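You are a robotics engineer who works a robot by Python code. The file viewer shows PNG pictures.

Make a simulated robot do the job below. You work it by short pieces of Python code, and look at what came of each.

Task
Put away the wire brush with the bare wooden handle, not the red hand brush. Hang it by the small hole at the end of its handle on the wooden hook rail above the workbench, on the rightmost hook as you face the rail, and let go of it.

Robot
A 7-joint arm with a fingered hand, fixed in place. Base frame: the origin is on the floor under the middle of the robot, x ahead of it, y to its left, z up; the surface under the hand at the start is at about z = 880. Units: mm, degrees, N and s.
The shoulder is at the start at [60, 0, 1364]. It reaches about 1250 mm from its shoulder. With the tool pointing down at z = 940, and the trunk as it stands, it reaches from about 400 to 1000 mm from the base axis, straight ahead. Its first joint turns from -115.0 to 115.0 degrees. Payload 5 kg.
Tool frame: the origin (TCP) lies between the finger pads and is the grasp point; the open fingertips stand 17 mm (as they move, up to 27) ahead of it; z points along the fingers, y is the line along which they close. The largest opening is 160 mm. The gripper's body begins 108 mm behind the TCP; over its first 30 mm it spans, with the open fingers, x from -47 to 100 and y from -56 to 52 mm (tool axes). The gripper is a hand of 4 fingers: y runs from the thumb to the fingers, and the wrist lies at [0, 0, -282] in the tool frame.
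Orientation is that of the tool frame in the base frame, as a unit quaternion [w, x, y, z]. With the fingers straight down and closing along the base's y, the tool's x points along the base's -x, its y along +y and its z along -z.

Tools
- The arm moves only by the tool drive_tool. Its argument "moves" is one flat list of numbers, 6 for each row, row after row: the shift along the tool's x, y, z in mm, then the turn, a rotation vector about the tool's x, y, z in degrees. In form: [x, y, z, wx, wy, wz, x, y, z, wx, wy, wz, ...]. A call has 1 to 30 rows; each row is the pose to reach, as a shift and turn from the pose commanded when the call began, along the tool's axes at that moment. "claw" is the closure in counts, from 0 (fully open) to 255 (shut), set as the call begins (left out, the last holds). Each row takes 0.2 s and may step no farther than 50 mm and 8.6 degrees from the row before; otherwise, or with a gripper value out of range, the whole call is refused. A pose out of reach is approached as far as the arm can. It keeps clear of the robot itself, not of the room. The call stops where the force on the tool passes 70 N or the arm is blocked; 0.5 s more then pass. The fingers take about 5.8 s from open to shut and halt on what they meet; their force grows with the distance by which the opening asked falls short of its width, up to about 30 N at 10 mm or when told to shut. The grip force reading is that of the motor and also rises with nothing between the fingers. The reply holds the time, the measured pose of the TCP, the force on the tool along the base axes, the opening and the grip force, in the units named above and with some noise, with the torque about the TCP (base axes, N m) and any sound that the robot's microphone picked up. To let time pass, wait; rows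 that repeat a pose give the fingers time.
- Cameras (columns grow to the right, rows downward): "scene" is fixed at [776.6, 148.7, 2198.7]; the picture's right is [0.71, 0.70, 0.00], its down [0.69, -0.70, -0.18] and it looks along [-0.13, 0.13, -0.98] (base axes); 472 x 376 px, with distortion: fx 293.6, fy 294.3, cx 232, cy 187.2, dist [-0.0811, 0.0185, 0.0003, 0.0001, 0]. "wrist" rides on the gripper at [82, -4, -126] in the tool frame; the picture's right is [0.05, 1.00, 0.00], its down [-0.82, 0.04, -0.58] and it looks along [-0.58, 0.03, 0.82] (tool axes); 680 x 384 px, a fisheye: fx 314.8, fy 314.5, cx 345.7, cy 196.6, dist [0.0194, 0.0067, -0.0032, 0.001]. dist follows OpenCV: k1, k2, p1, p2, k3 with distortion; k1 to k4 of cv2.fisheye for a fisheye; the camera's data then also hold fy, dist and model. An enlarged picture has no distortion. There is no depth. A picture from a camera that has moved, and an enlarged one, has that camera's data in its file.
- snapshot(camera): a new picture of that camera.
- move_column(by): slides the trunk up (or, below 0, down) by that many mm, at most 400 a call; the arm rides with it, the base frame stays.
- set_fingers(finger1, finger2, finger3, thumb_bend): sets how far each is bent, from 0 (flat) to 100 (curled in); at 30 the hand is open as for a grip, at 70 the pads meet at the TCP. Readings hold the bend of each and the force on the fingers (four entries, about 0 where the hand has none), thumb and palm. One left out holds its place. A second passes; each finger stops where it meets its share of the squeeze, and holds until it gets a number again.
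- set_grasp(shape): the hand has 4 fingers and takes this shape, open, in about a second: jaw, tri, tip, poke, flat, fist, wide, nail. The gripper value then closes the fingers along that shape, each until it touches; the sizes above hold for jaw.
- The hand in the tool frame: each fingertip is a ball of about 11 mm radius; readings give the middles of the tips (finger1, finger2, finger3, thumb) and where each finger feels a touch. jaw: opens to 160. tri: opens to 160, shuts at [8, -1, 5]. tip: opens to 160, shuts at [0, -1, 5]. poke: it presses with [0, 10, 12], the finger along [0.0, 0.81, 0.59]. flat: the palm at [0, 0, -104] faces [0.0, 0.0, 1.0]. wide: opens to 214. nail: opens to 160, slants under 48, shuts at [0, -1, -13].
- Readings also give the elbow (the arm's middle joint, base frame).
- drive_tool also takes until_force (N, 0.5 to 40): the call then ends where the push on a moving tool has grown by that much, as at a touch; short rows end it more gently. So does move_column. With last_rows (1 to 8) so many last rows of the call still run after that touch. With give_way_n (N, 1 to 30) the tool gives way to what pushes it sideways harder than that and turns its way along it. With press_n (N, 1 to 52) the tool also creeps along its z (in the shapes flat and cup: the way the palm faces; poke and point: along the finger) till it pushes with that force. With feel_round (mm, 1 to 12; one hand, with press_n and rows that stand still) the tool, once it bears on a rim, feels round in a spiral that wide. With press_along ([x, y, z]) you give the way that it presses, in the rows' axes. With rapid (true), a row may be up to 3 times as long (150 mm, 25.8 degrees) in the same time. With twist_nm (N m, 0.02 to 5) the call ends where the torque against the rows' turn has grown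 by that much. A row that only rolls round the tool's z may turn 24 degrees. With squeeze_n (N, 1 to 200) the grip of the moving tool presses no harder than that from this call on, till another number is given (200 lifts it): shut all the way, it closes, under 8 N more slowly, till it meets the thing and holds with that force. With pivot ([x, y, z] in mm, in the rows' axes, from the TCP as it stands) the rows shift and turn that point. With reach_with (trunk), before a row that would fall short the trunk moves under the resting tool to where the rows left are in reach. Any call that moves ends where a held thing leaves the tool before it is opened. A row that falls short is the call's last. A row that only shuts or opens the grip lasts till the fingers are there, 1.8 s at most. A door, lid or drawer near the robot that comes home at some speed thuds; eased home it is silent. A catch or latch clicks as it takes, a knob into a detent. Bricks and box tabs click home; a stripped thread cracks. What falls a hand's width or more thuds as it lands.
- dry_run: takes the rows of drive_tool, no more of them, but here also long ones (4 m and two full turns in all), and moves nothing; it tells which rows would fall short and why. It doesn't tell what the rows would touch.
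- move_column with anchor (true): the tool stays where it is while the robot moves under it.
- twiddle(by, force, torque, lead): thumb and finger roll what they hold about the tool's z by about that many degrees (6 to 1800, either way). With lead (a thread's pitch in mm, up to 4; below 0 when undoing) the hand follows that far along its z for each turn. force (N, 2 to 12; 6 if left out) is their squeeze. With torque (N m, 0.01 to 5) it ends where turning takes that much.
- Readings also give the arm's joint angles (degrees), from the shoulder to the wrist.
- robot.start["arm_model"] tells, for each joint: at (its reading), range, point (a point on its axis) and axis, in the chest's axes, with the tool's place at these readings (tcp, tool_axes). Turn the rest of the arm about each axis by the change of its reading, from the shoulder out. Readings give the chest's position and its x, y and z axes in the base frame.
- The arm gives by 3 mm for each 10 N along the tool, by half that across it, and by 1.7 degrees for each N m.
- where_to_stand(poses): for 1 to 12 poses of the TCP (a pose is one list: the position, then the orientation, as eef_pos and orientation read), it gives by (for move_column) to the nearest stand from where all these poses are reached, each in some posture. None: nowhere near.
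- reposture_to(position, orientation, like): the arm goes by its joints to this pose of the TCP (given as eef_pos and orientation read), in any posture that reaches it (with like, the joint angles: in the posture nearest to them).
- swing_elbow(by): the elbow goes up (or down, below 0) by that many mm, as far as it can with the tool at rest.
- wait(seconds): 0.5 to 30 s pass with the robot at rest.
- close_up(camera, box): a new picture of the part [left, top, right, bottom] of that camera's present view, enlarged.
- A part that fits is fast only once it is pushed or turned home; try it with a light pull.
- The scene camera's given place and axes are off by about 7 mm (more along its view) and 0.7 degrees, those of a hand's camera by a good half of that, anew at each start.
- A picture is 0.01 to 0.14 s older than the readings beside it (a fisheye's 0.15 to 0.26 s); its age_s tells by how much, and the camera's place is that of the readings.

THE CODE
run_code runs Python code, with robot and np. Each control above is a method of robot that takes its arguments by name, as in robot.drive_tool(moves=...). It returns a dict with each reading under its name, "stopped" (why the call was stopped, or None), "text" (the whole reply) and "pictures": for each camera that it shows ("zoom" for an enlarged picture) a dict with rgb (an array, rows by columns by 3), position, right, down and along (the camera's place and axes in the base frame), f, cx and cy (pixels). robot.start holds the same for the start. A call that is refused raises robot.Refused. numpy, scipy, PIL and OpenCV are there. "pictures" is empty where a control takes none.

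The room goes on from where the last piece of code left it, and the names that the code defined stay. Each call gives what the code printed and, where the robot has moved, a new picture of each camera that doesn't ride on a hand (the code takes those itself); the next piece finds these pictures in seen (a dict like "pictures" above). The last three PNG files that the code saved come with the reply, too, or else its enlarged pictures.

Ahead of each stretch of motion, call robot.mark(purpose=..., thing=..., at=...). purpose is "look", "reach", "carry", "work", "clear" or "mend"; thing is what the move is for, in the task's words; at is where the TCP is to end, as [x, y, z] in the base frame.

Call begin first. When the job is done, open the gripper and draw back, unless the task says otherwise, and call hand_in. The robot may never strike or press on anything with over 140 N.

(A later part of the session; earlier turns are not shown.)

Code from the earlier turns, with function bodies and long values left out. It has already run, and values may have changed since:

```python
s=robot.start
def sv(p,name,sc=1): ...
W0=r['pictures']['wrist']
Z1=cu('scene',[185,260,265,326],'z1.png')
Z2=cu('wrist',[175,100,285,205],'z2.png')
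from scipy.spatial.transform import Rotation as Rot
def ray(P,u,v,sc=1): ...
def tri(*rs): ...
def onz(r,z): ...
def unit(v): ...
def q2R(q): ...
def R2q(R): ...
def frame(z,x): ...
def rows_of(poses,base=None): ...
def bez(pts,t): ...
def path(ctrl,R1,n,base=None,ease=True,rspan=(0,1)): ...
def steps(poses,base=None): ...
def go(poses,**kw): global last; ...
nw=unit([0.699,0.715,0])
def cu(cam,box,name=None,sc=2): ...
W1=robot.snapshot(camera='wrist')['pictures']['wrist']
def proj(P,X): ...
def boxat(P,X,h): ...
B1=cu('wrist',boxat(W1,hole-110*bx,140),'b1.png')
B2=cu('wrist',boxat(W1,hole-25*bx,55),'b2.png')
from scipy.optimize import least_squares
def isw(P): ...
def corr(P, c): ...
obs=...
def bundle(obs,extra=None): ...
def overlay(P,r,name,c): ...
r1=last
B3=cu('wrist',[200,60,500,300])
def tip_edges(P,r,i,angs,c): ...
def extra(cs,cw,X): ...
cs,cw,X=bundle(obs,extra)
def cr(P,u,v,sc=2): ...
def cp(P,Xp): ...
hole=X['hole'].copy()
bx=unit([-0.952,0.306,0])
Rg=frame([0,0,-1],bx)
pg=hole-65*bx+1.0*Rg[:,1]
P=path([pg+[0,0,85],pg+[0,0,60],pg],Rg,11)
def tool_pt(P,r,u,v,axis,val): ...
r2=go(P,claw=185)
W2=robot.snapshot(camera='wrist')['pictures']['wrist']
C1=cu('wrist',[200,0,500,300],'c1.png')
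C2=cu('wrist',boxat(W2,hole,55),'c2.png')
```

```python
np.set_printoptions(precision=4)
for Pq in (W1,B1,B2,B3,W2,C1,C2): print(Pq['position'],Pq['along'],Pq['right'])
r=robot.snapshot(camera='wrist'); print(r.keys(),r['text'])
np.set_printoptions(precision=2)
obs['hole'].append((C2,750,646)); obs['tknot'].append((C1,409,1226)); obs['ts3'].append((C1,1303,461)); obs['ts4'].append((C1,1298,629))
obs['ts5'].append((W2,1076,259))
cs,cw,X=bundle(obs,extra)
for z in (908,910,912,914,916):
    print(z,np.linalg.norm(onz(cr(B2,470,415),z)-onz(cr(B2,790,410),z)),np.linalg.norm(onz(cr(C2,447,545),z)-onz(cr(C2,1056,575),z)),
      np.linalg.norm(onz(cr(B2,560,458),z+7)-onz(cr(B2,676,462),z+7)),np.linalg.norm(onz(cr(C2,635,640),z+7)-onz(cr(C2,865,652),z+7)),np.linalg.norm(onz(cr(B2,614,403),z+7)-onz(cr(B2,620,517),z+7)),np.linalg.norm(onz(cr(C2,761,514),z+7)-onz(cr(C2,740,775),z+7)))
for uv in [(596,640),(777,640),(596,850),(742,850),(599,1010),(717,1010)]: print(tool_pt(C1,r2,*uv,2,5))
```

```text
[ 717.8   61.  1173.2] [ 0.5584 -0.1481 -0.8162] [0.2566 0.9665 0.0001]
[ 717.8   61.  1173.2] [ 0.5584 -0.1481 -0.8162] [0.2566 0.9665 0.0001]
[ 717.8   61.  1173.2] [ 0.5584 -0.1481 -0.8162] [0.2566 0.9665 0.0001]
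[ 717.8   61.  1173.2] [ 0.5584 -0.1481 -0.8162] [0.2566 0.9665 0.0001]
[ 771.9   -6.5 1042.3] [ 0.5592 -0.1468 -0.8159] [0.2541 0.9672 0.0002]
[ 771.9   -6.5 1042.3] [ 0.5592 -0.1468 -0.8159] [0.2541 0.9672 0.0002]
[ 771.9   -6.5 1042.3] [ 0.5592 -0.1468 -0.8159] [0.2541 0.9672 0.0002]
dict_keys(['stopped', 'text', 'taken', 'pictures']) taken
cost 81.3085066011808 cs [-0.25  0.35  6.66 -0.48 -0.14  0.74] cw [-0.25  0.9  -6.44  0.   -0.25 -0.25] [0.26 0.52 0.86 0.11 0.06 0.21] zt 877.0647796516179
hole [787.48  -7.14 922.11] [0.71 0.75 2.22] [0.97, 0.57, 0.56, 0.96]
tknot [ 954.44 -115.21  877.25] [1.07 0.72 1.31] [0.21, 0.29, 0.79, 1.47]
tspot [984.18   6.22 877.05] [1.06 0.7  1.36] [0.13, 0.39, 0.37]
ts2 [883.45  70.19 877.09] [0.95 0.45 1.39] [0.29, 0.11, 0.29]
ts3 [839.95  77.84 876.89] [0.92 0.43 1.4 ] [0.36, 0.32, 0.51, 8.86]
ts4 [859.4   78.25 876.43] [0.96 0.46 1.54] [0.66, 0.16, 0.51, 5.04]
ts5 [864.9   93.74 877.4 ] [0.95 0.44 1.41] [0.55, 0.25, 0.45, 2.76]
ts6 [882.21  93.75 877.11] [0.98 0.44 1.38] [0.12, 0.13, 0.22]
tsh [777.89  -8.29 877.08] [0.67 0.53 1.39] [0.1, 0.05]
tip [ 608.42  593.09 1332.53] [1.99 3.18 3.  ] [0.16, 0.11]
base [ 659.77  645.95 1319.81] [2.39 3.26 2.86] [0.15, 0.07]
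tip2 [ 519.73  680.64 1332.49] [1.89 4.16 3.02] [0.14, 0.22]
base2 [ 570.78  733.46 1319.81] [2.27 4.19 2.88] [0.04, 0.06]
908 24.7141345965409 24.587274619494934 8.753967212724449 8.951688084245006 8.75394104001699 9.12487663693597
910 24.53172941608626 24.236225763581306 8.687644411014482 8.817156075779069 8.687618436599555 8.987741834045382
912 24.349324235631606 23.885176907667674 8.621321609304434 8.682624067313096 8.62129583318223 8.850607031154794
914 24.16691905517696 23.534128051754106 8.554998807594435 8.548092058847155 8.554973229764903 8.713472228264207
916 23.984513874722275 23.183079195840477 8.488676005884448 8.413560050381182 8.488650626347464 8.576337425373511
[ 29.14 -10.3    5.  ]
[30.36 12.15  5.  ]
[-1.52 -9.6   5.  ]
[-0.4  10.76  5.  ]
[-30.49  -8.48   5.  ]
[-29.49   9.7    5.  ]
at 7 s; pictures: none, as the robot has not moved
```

```python
obs['ts3'][-1]=(W2,1036,191); obs['ts4'][-1]=(W2,1038,249)
obs['tbig']=[(B1,1156,198),(W2,1069,109)]
obs['tk2']=[(B2,1177,768),(C1,868,137)] if False else None
del obs['tk2']
def key(P): return tuple(np.round(P['position']/3).astype(int))
def bundle(obs,extra=None,show=None):
    names=list(obs); X0=np.concatenate([tri(*[ray(P,u,v,2) for P,u,v in obs[n]])[0] for n in names])
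    views=[]
    def vi(P):
        for i,v in enumerate(views):
            if np.linalg.norm(v-P['position'])<1.5: return i
        views.append(P['position']); return len(views)-1
    O=[]
    for j,n in enumerate(names):
        for P,u,v in obs[n]:
            C=np.c_[P['right'],P['down'],P['along']]; o,d=ray(P,u,v,2); O.append((j,vi(P) if isw(P) else -1,o,C,C.T@d,P['f']))
    nv=len(views); k=13+6*nv
    def errs(x):
        Xs=x[k:].reshape(-1,3); V=x[13:k].reshape(-1,6); out=[]
        for j,i,o,C,dc,f in O:
            c=x[:6] if i<0 else x[6:12]+V[i]
            d=C@Rot.from_rotvec(c[3:],degrees=True).apply(dc); e=Xs[j]-o-C@c[:3]; out.append((np.cross(e,d),np.hypot(0.1,np.linalg.norm(e)*0.7/f)))
        return out
    def res(x):
        cs,cw,zt=x[:6],x[6:12],x[12]; X=dict(zip(names,x[k:].reshape(-1,3)))
        r=list(cs/np.array([5,5,8,.5,.5,.5]))+list(cw/np.array([2.5,2.5,3.5,.3,.3,.3]))+[(zt-880)/5]
        r+=list((x[13:k].reshape(-1,6)/np.array([.8,.8,.8,.1,.1,.1])).ravel())
        for e,sg in errs(x): r+=list(e/sg)
        for n in names:
            if n[0]=='t' and not n.startswith('tip'): r.append((X[n][2]-zt)/0.3)
        r+=[(X['tip'][2]-X['tip2'][2])/0.3,(X['base'][2]-X['base2'][2])/0.3]
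        if extra: r+=extra(cs,cw,X)
        return np.array(r)
    so=least_squares(res,np.r_[np.zeros(12),880,np.zeros(6*nv),X0],loss='soft_l1'); x=so.x
    sd=np.sqrt(np.diag(np.linalg.inv(so.jac.T@so.jac)))
    print('cost',so.cost,'cs',x[:6],'cw',x[6:12],'zt',x[12]); print(x[13:k].reshape(-1,6))
    X=dict(zip(names,x[k:].reshape(-1,3))); SD=dict(zip(names,sd[k:].reshape(-1,3))); ee=errs(x)
    for j,n in enumerate(names):
        if show is None or n in show: print(n,X[n],SD[n],[round(float(np.linalg.norm(e[0])),2) for e,o in zip(ee,O) if o[0]==j])
    return x[:6],x[6:12],X,x[13:k].reshape(-1,6)
cs,cw,X,V=bundle(obs,extra)
Q=corr(C2,cw+V[-1]); print('hole dist from cam',Rg.T@(X['hole']-Q['position']), 'cam in tool',q2R(r2['orientation']).T@(corr(C2,cw)['position']-r2['eef_pos']))
```

```text
cost 12.660137756087952 cs [ 0.59  3.34  6.93 -0.3  -0.11  0.81] cw [-0.64  0.3  -6.38 -0.17 -0.13 -0.  ] zt 879.4731847478068
[[-0.2  -0.05 -0.07  0.01 -0.05  0.02]
 [ 0.91 -0.42 -0.62  0.02  0.07 -0.05]
 [-0.43  0.42  0.49 -0.04 -0.03  0.01]]
hole [788.38  -6.71 918.95] [0.97 0.87 1.72] [0.46, 0.12, 0.03, 0.03]
tknot [ 952.87 -113.17  879.43] [1.34 1.22 1.39] [0.37, 0.06, 0.19, 0.08]
tspot [983.05   8.06 879.43] [1.3  1.15 1.4 ] [0.14, 0.22, 0.24]
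ts2 [882.81  71.95 879.47] [1.15 0.97 1.4 ] [0.15, 0.13, 0.15]
ts3 [839.61  79.86 879.53] [1.08 0.93 1.39] [0.18, 0.24, 0.05, 0.44]
ts4 [858.7   80.42 879.5 ] [1.1  0.94 1.39] [0.17, 0.05, 0.16, 0.19]
ts5 [864.67  95.21 879.45] [1.13 0.95 1.39] [0.37, 0.23, 0.17, 0.17]
ts6 [881.65  95.42 879.48] [1.16 0.97 1.39] [0.12, 0.03, 0.05]
tsh [777.41  -5.69 879.47] [0.98 0.98 1.4 ] [0.2, 0.03]
tip [ 609.87  593.74 1333.4 ] [2.03 3.3  3.13] [0.16, 0.04]
base [ 661.35  646.21 1321.2 ] [2.4  3.46 3.03] [0.16, 0.04]
tip2 [ 521.3   681.65 1333.37] [1.96 4.31 3.16] [0.09, 0.17]
base2 [ 572.52  734.09 1321.21] [2.29 4.4  3.05] [0.05, 0.09]
tbig [815.46  92.32 879.49] [1.07 0.97 1.39] [0.12, 0.18]
hole dist from cam [-18.51   6.07 128.57] cam in tool [  83.64   -5.73 -130.58]
at 7 s; pictures: none, as the robot has not moved
```

```python
robot.mark(purpose='reach',thing='wire brush with the bare wooden handle',at=[float(x) for x in pg])
r3=go([(pg,Rg)],claw=255,squeeze_n=25)
W3=robot.snapshot(camera='wrist')['pictures']['wrist']; sv(W3,'w3.png',2)
D2=cu('wrist',boxat(W2,hole,55),'d2.png')
```

```text
t: 9.1
eef_pos: [850.1, -26.6, 917.2]
orientation: [0.002, 0.154, 0.988, -0.001]
ft_force: [-0.2, -0.1, -0.3]
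mean force: [-0.14, 0.23, 0.15]
wrist_torque: [0.03, 0.0, 0.02]
grip_width: 17.8
grip_force: 25.3
shape: jaw
bend: [66.0, 66.0, 66.0, 66.0]
finger forces: [7.2, 7.1, 7.1, 0.0, 21.7, 0.1]
fingertips: [[30.6, 19.1, 6.0], [0.3, 19.3, 6.2], [-29.1, 18.2, 6.5], [-0.9, -18.8, 3.1]]
touch: [[30.3, 11.0, 6.0], [-0.1, 10.7, 5.3], [-30.1, 10.1, 6.1], [-0.5, -11.0, 2.6]]
joint angles: [4.2, 65.2, 3.6, 76.6, -5.4, 38.2, -70.7]
elbow: [530.5, -31.1, 1535.2]
joints allow a turn about the tool's z of: [280.0, -130.0]
trunk travel left (down, up): [-719.0, 271.0]
chest position: [-0.3, 0.7, 1363.7]
chest axes: [[1.0, 0.0, -0.0001], [0.0, 1.0, 0.0], [0.0001, 0.0, 1.0]]
cmd [850.69 -27.34 916.5 ] err [-0.59  0.74  0.7 ] [ 0.08 -0.24 -0.1 ]
at 9 s; pictures: scene, w3.png, d2.png
```

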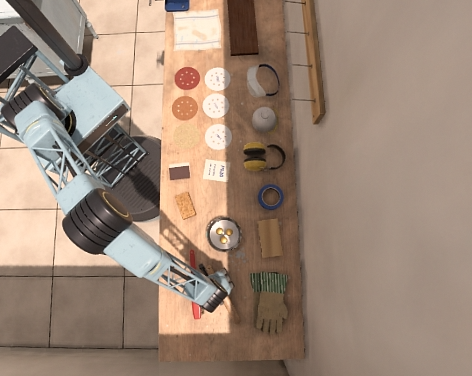

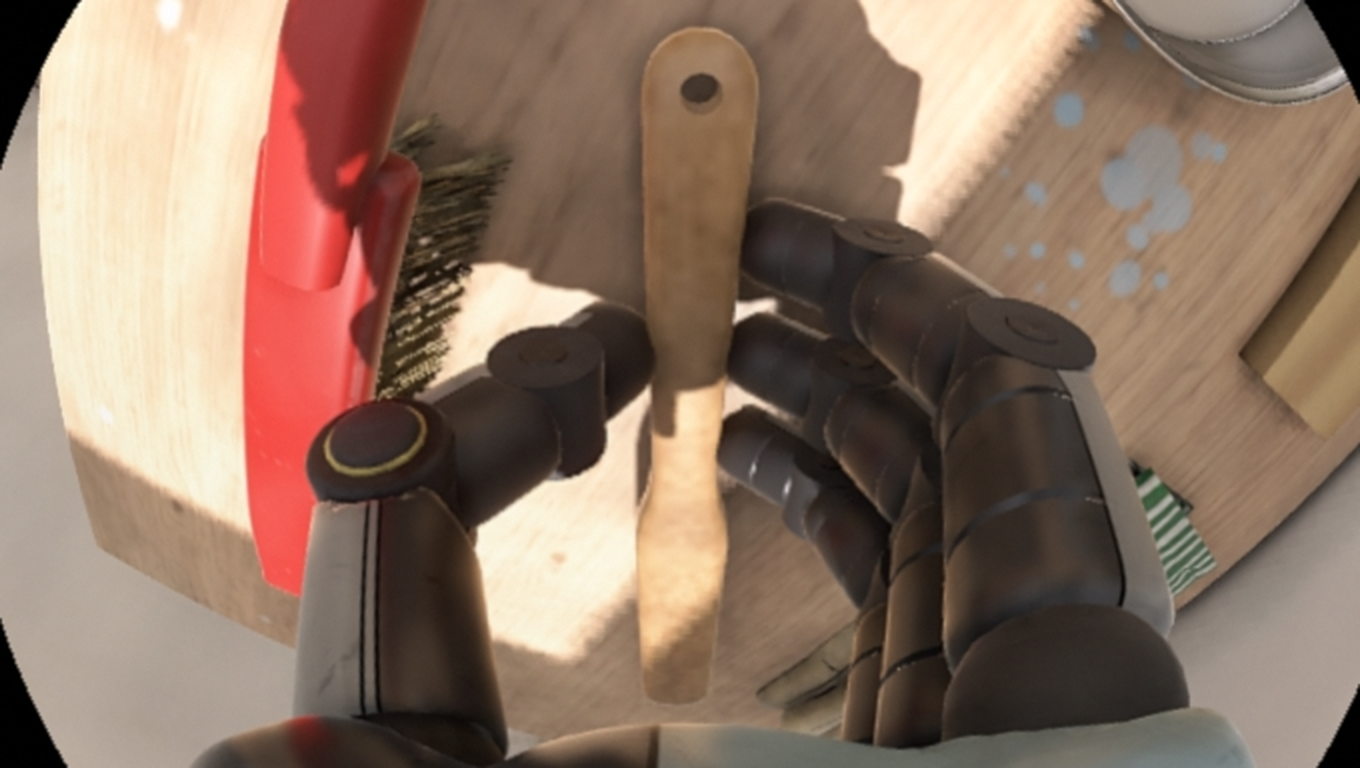

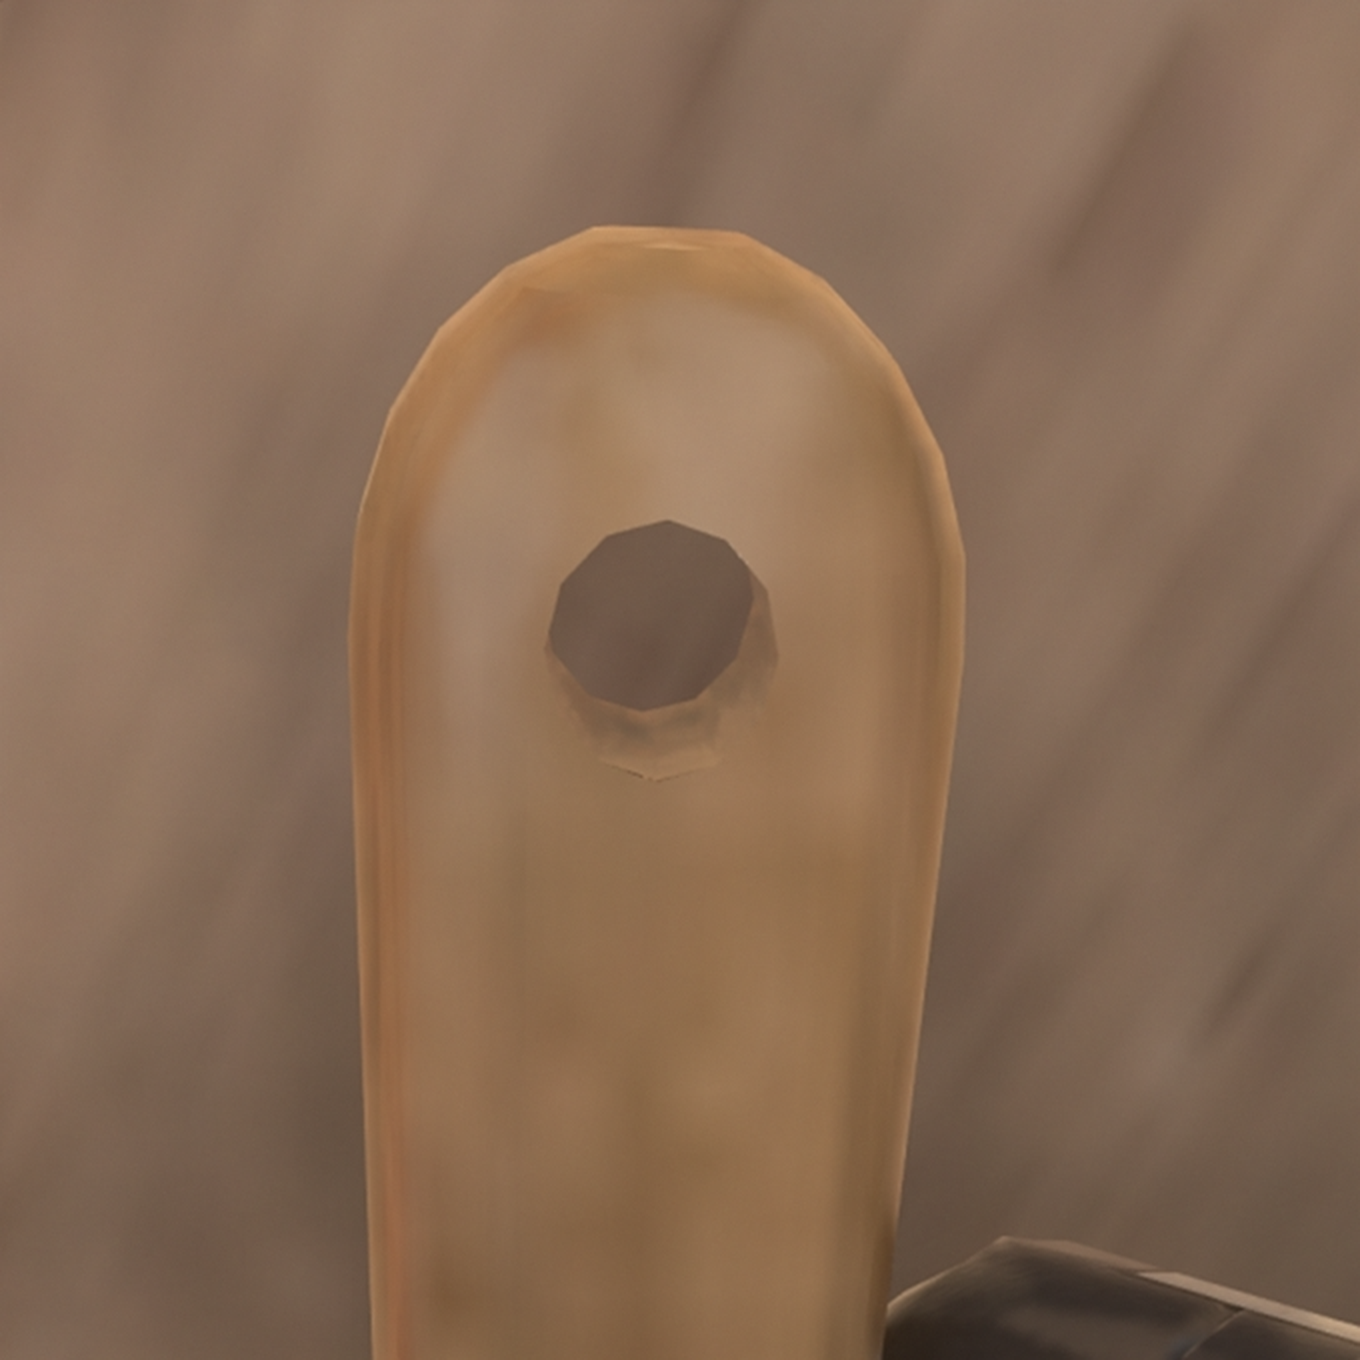

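```python
tip=X['tip'].copy(); hd=unit(X['base']-X['tip']); print(hd,np.degrees(np.arcsin(hd[2])))
Rh=frame(hd,[0,0,1]); ht=np.array([65,-1,12.])
p1=tip-Rh@(ht+np.array([-12,-40,55]))
robot.mark(purpose='carry',thing='wire brush with the bare wooden handle',at=[float(x) for x in p1])
pl=pg+np.array([-15,10,110])
r4=go(path([pg+[0,0,60],pl],Rg,7))
W4=robot.snapshot(camera='wrist')['pictures']['wrist']; sv(W4,'w4.png',2)
hb=boxat(W2,hole,55)
E2=cu('wrist',hb,'e2.png')
```

```text
[ 0.69  0.7  -0.16] -9.421741389036082
t: 11.0
eef_pos: [834.7, -18.7, 1027.4]
orientation: [0.001, 0.154, 0.988, -0.001]
ft_force: [0.1, 0.0, -1.2]
wrist_torque: [0.07, 0.08, 0.04]
grip_width: 17.3
grip_force: 24.8
shape: jaw
bend: [66.0, 66.0, 66.0, 66.0]
finger forces: [7.5, 7.2, 7.0, 0.0, 21.5, 0.0]
fingertips: [[30.6, 19.1, 6.0], [0.3, 19.3, 6.2], [-29.1, 18.2, 6.5], [-0.9, -18.8, 3.1]]
touch: [[30.8, 10.6, 5.9], [0.1, 11.0, 6.3], [-30.0, 9.8, 6.2], [0.1, -9.7, 4.2]]
joint angles: [3.6, 54.5, 3.5, 83.0, -4.3, 42.6, -70.6]
elbow: [487.8, -22.3, 1620.5]
joints allow a turn about the tool's z of: [280.0, -130.0]
trunk travel left (down, up): [-719.0, 271.0]
chest position: [-0.1, 0.6, 1363.5]
chest axes: [[1.0, 0.0, -0.0003], [0.0, 1.0, 0.0], [0.0003, 0.0, 1.0]]
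cmd [ 835.69  -17.34 1026.5 ] err [-0.99 -1.36  0.9 ] [ 0.1  -0.13 -0.1 ]
at 11 s; pictures: scene, w4.png, e2.png
```

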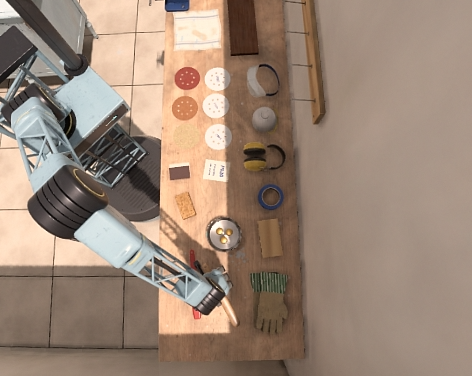

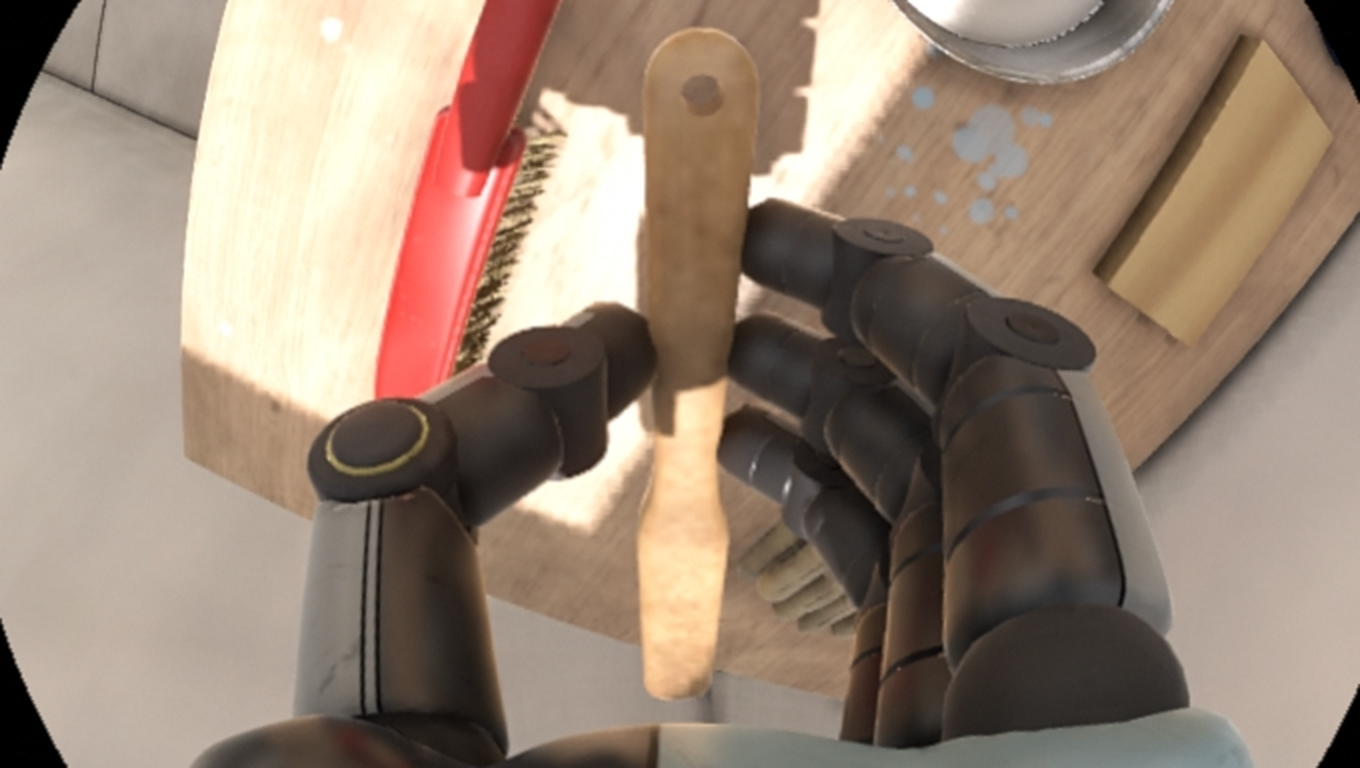

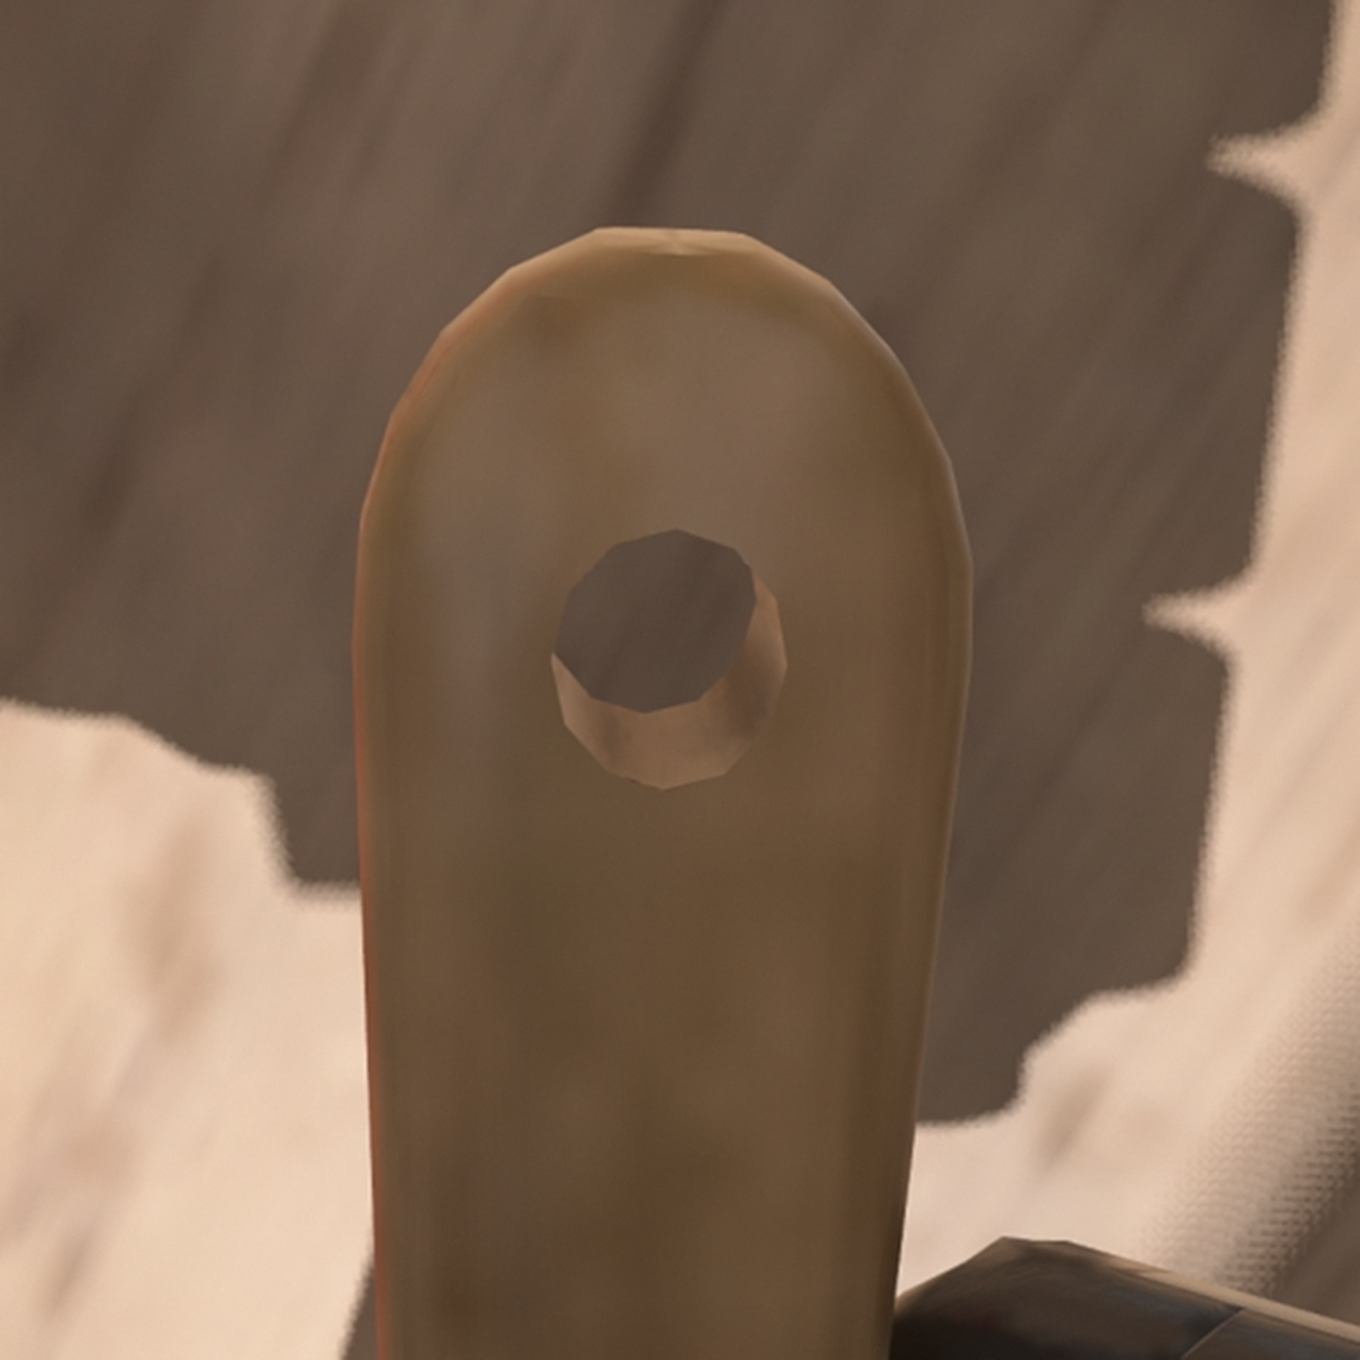

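```python
P=path([pl+np.array([-30,80,170]),p1+Rh@np.array([0,130,-70]),p1],Rh,26,rspan=(0.05,0.92)); print(steps(P),p1)
for p,R in P[::2]:
    hdp=p+R@np.array([-198,0,40]); wr=p+R@np.array([0,0,-282]); print(p.round(),'head z %.0f wall gap %.0f'%(hdp[2],940-nw@hdp),'tcp gap %.0f'%(940-nw@p),'wrist',wr.round())
print(robot.dry_run(moves=rows_of(P+[(tip-Rh@(ht+[0,0,10]),Rh),(tip-Rh@(ht+[0,0,-50]),Rh),(tip-Rh@(ht+[0,0,100]),Rh)]))['text'])
```

```text
(np.float64(38.529742598272165), np.float64(7.765570623361786)) [ 586.77  511.66 1292.08]
[ 834.  -13. 1035.] head z 995 wall gap 278 tcp gap 366 wrist [ 834.  -13. 1317.]
[ 828.    1. 1059.] head z 1016 wall gap 276 tcp gap 360 wrist [ 830.   -7. 1340.]
[ 817.   25. 1090.] head z 1033 wall gap 286 tcp gap 351 wrist [ 824.  -17. 1368.]
[ 800.   60. 1125.] head z 1049 wall gap 295 tcp gap 338 wrist [ 808.  -23. 1394.]
[ 777.  106. 1161.] head z 1062 wall gap 301 tcp gap 321 wrist [ 777.  -21. 1413.]
[ 748.  162. 1196.] head z 1072 wall gap 301 tcp gap 301 wrist [ 732.   -6. 1422.]
[ 717.  225. 1227.] head z 1078 wall gap 293 tcp gap 278 wrist [ 674.   23. 1420.]
[ 685.  289. 1253.] head z 1082 wall gap 277 tcp gap 255 wrist [ 609.   66. 1409.]
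[ 655.  350. 1272.] head z 1085 wall gap 253 tcp gap 232 wrist [ 543.  120. 1391.]
[ 629.  405. 1284.] head z 1087 wall gap 224 tcp gap 211 wrist [ 483.  180. 1371.]
[ 610.  449. 1291.] head z 1089 wall gap 195 tcp gap 192 wrist [ 434.  238. 1351.]
[ 597.  483. 1293.] head z 1091 wall gap 171 tcp gap 178 wrist [ 402.  284. 1339.]
[ 589.  505. 1293.] head z 1091 wall gap 160 tcp gap 167 wrist [ 394.  306. 1339.]
every row is in reach
fingertips at the last pose, as now bent (base frame): [[546.0, 501.0, 1317.0], [543.0, 497.0, 1287.0], [539.0, 494.0, 1257.0], [514.0, 522.0, 1287.0]]
at 11 s; pictures: scene
```

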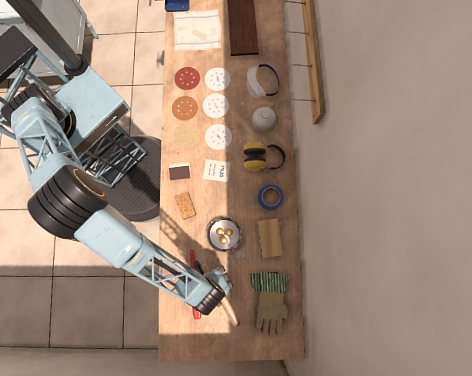

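```python
robot.mark(purpose='carry',thing='wire brush with the bare wooden handle',at=[float(x) for x in p1])
r5=go(P)
W5=robot.snapshot(camera='wrist')['pictures']['wrist']; sv(W5,'w5.png',2)
F1=cu('wrist',boxat(W5,tip+20*hd,55),'f1.png')
F2=cu('wrist',hb,'f2.png')
print(cp(F1,X['tip'])*2+.5,cp(F1,X['base'])*2+.5)
```

```text
t: 13.2
eef_pos: [825.5, 7.0, 1068.1]
orientation: [-0.011, 0.185, 0.982, 0.028]
ft_force: [0.4, 0.5, -0.3]
wrist_torque: [0.0, 0.01, -0.02]
grip_width: 0.0
grip_force: 0.0
shape: jaw
bend: [70.0, 69.0, 70.0, 70.0]
finger forces: [0.0, 0.0, 0.1, 0.1, 0.0, 0.1]
fingertips: [[29.9, 10.2, 6.7], [0.0, 12.8, 6.1], [-29.8, 10.7, 7.0], [-0.5, -11.4, 2.6]]
joint angles: [18.4, 54.3, 28.0, 84.6, -25.8, 48.4, -51.8]
elbow: [473.1, -116.3, 1626.2]
joints allow a turn about the tool's z of: [280.0, -140.0]
trunk travel left (down, up): [-718.0, 272.0]
chest position: [-0.1, 0.8, 1363.6]
chest axes: [[1.0, -0.0001, -0.0003], [0.0001, 1.0, -0.0001], [0.0003, 0.0001, 1.0]]
stopped in row 4: the held thing left the tool; the commanded pose is now the measured one
cmd [ 825.5    7.  1068.1] err [0. 0. 0.] [0. 0. 0.]
[155.5  342.12] [-242.93  358.03]
at 13 s; pictures: scene, w5.png, f1.png, f2.png
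```

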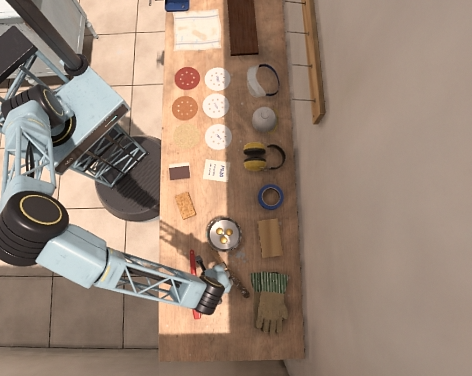

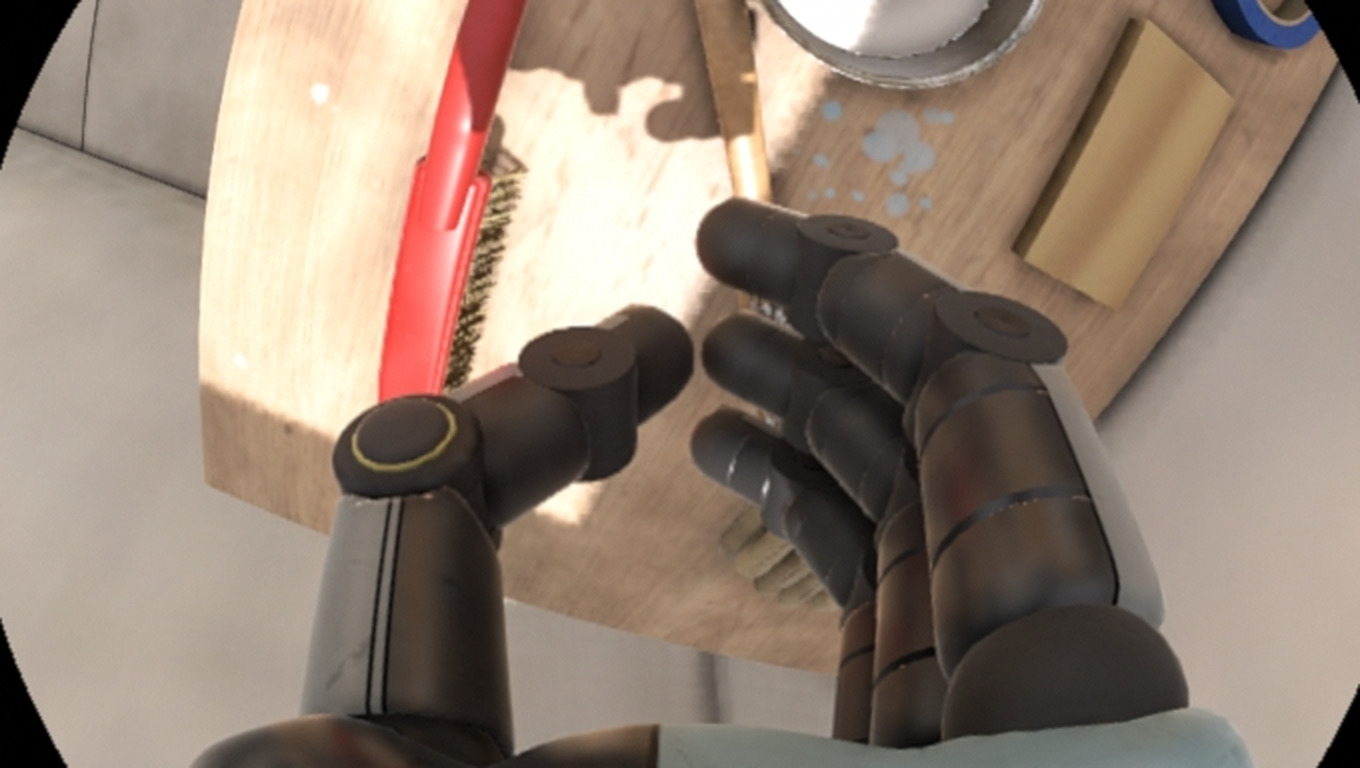

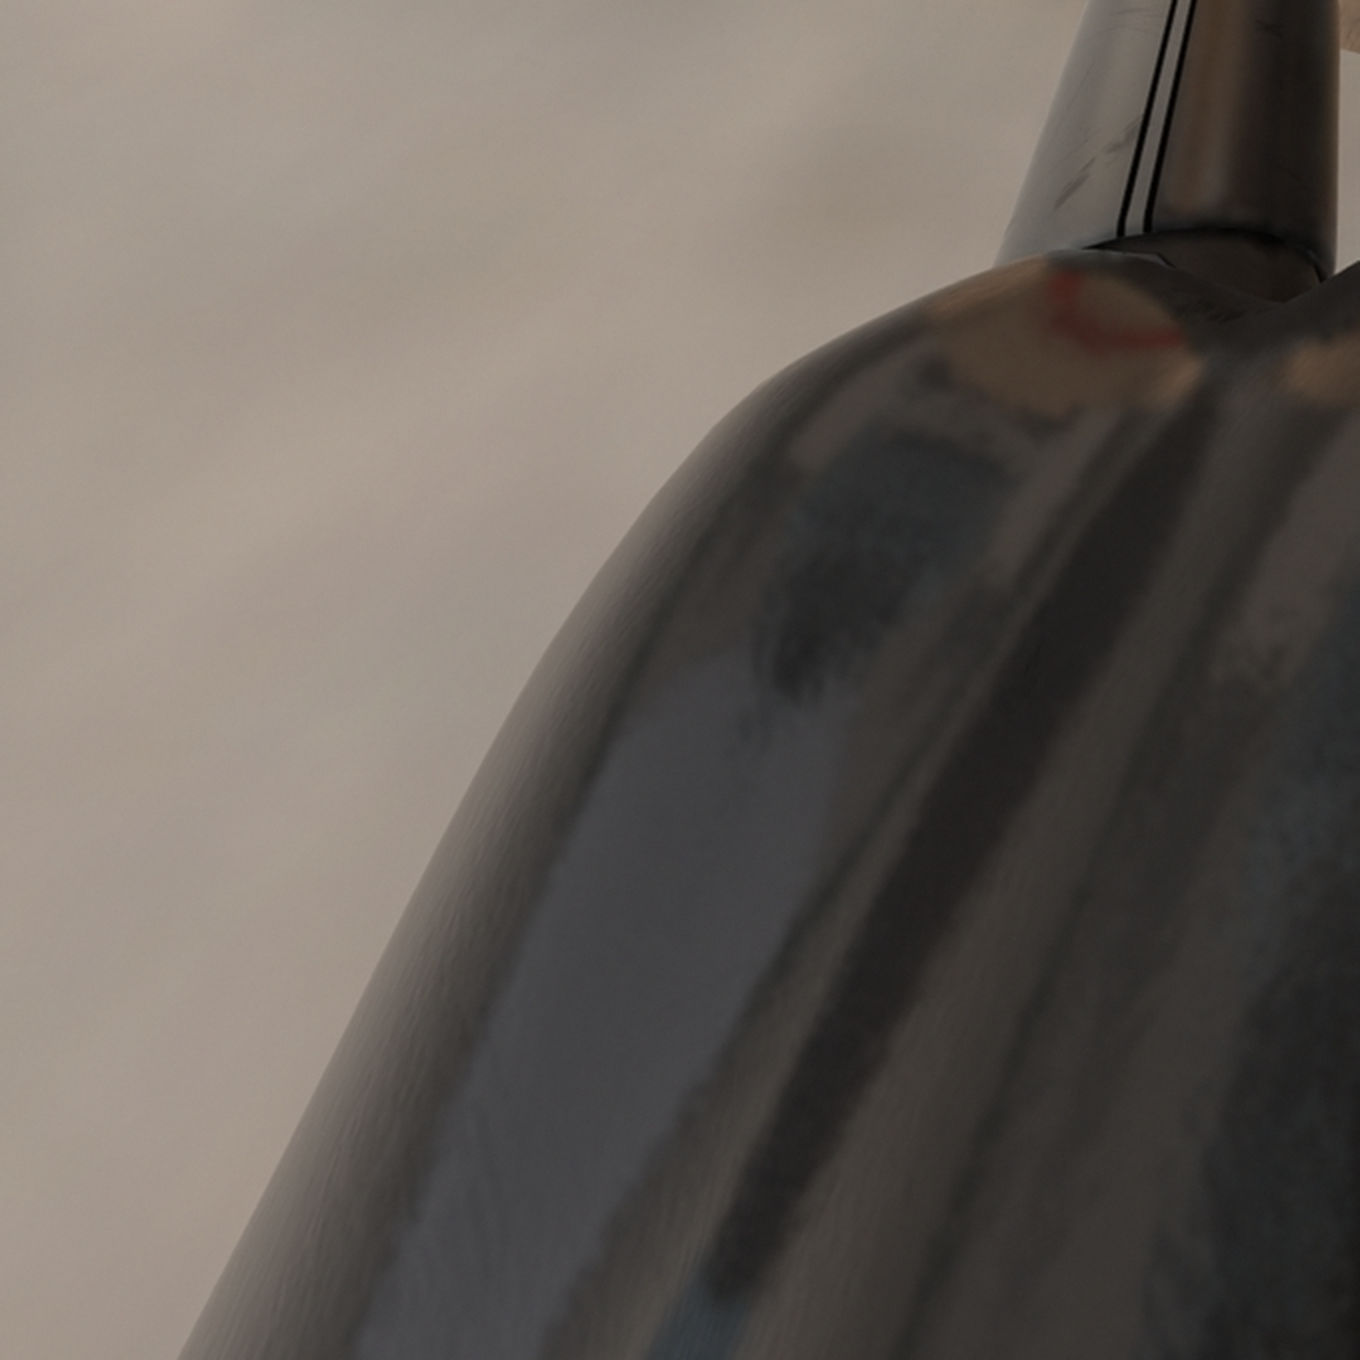

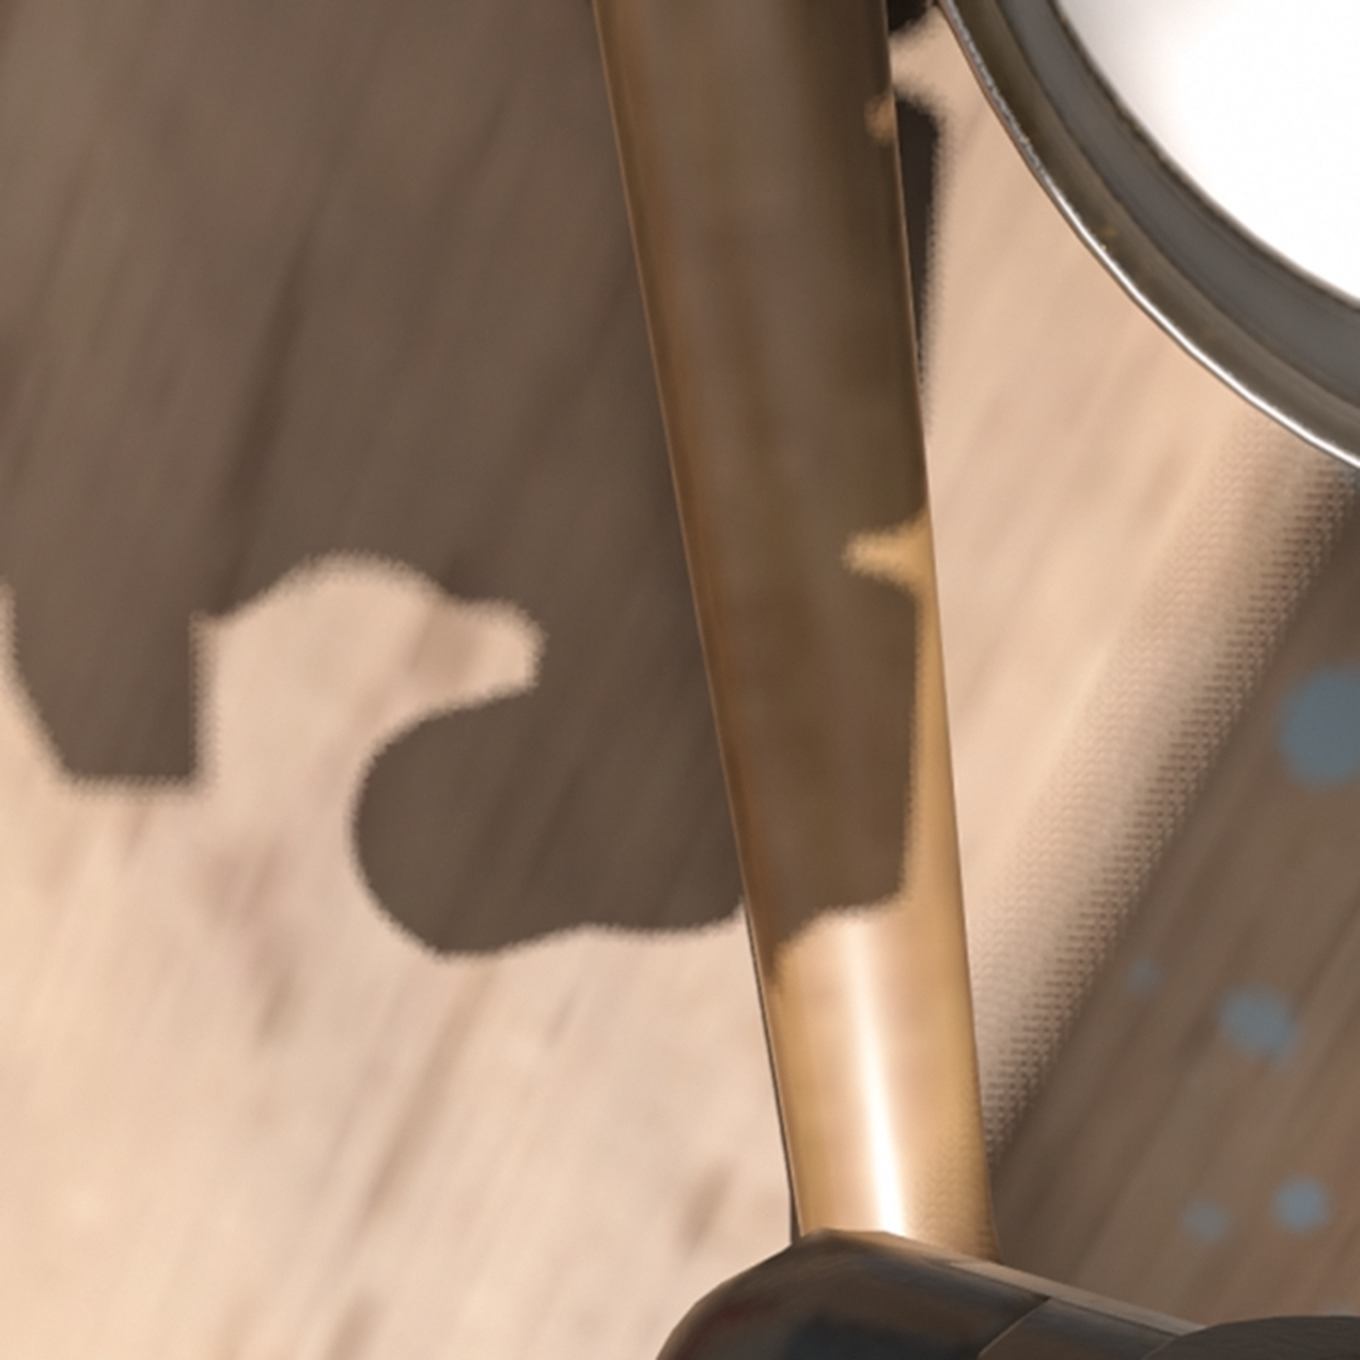

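```python
W5=robot.snapshot(camera='wrist')['pictures']['wrist']
G1=cu('scene',[185,240,275,320],'g1.png',2.5)
G2=cu('wrist',[250,0,500,200],'g2.png')
G3=cu('wrist',[310,0,420,50],'g3.png')
```

```text
at 13 s; pictures: g1.png, g2.png, g3.png
```

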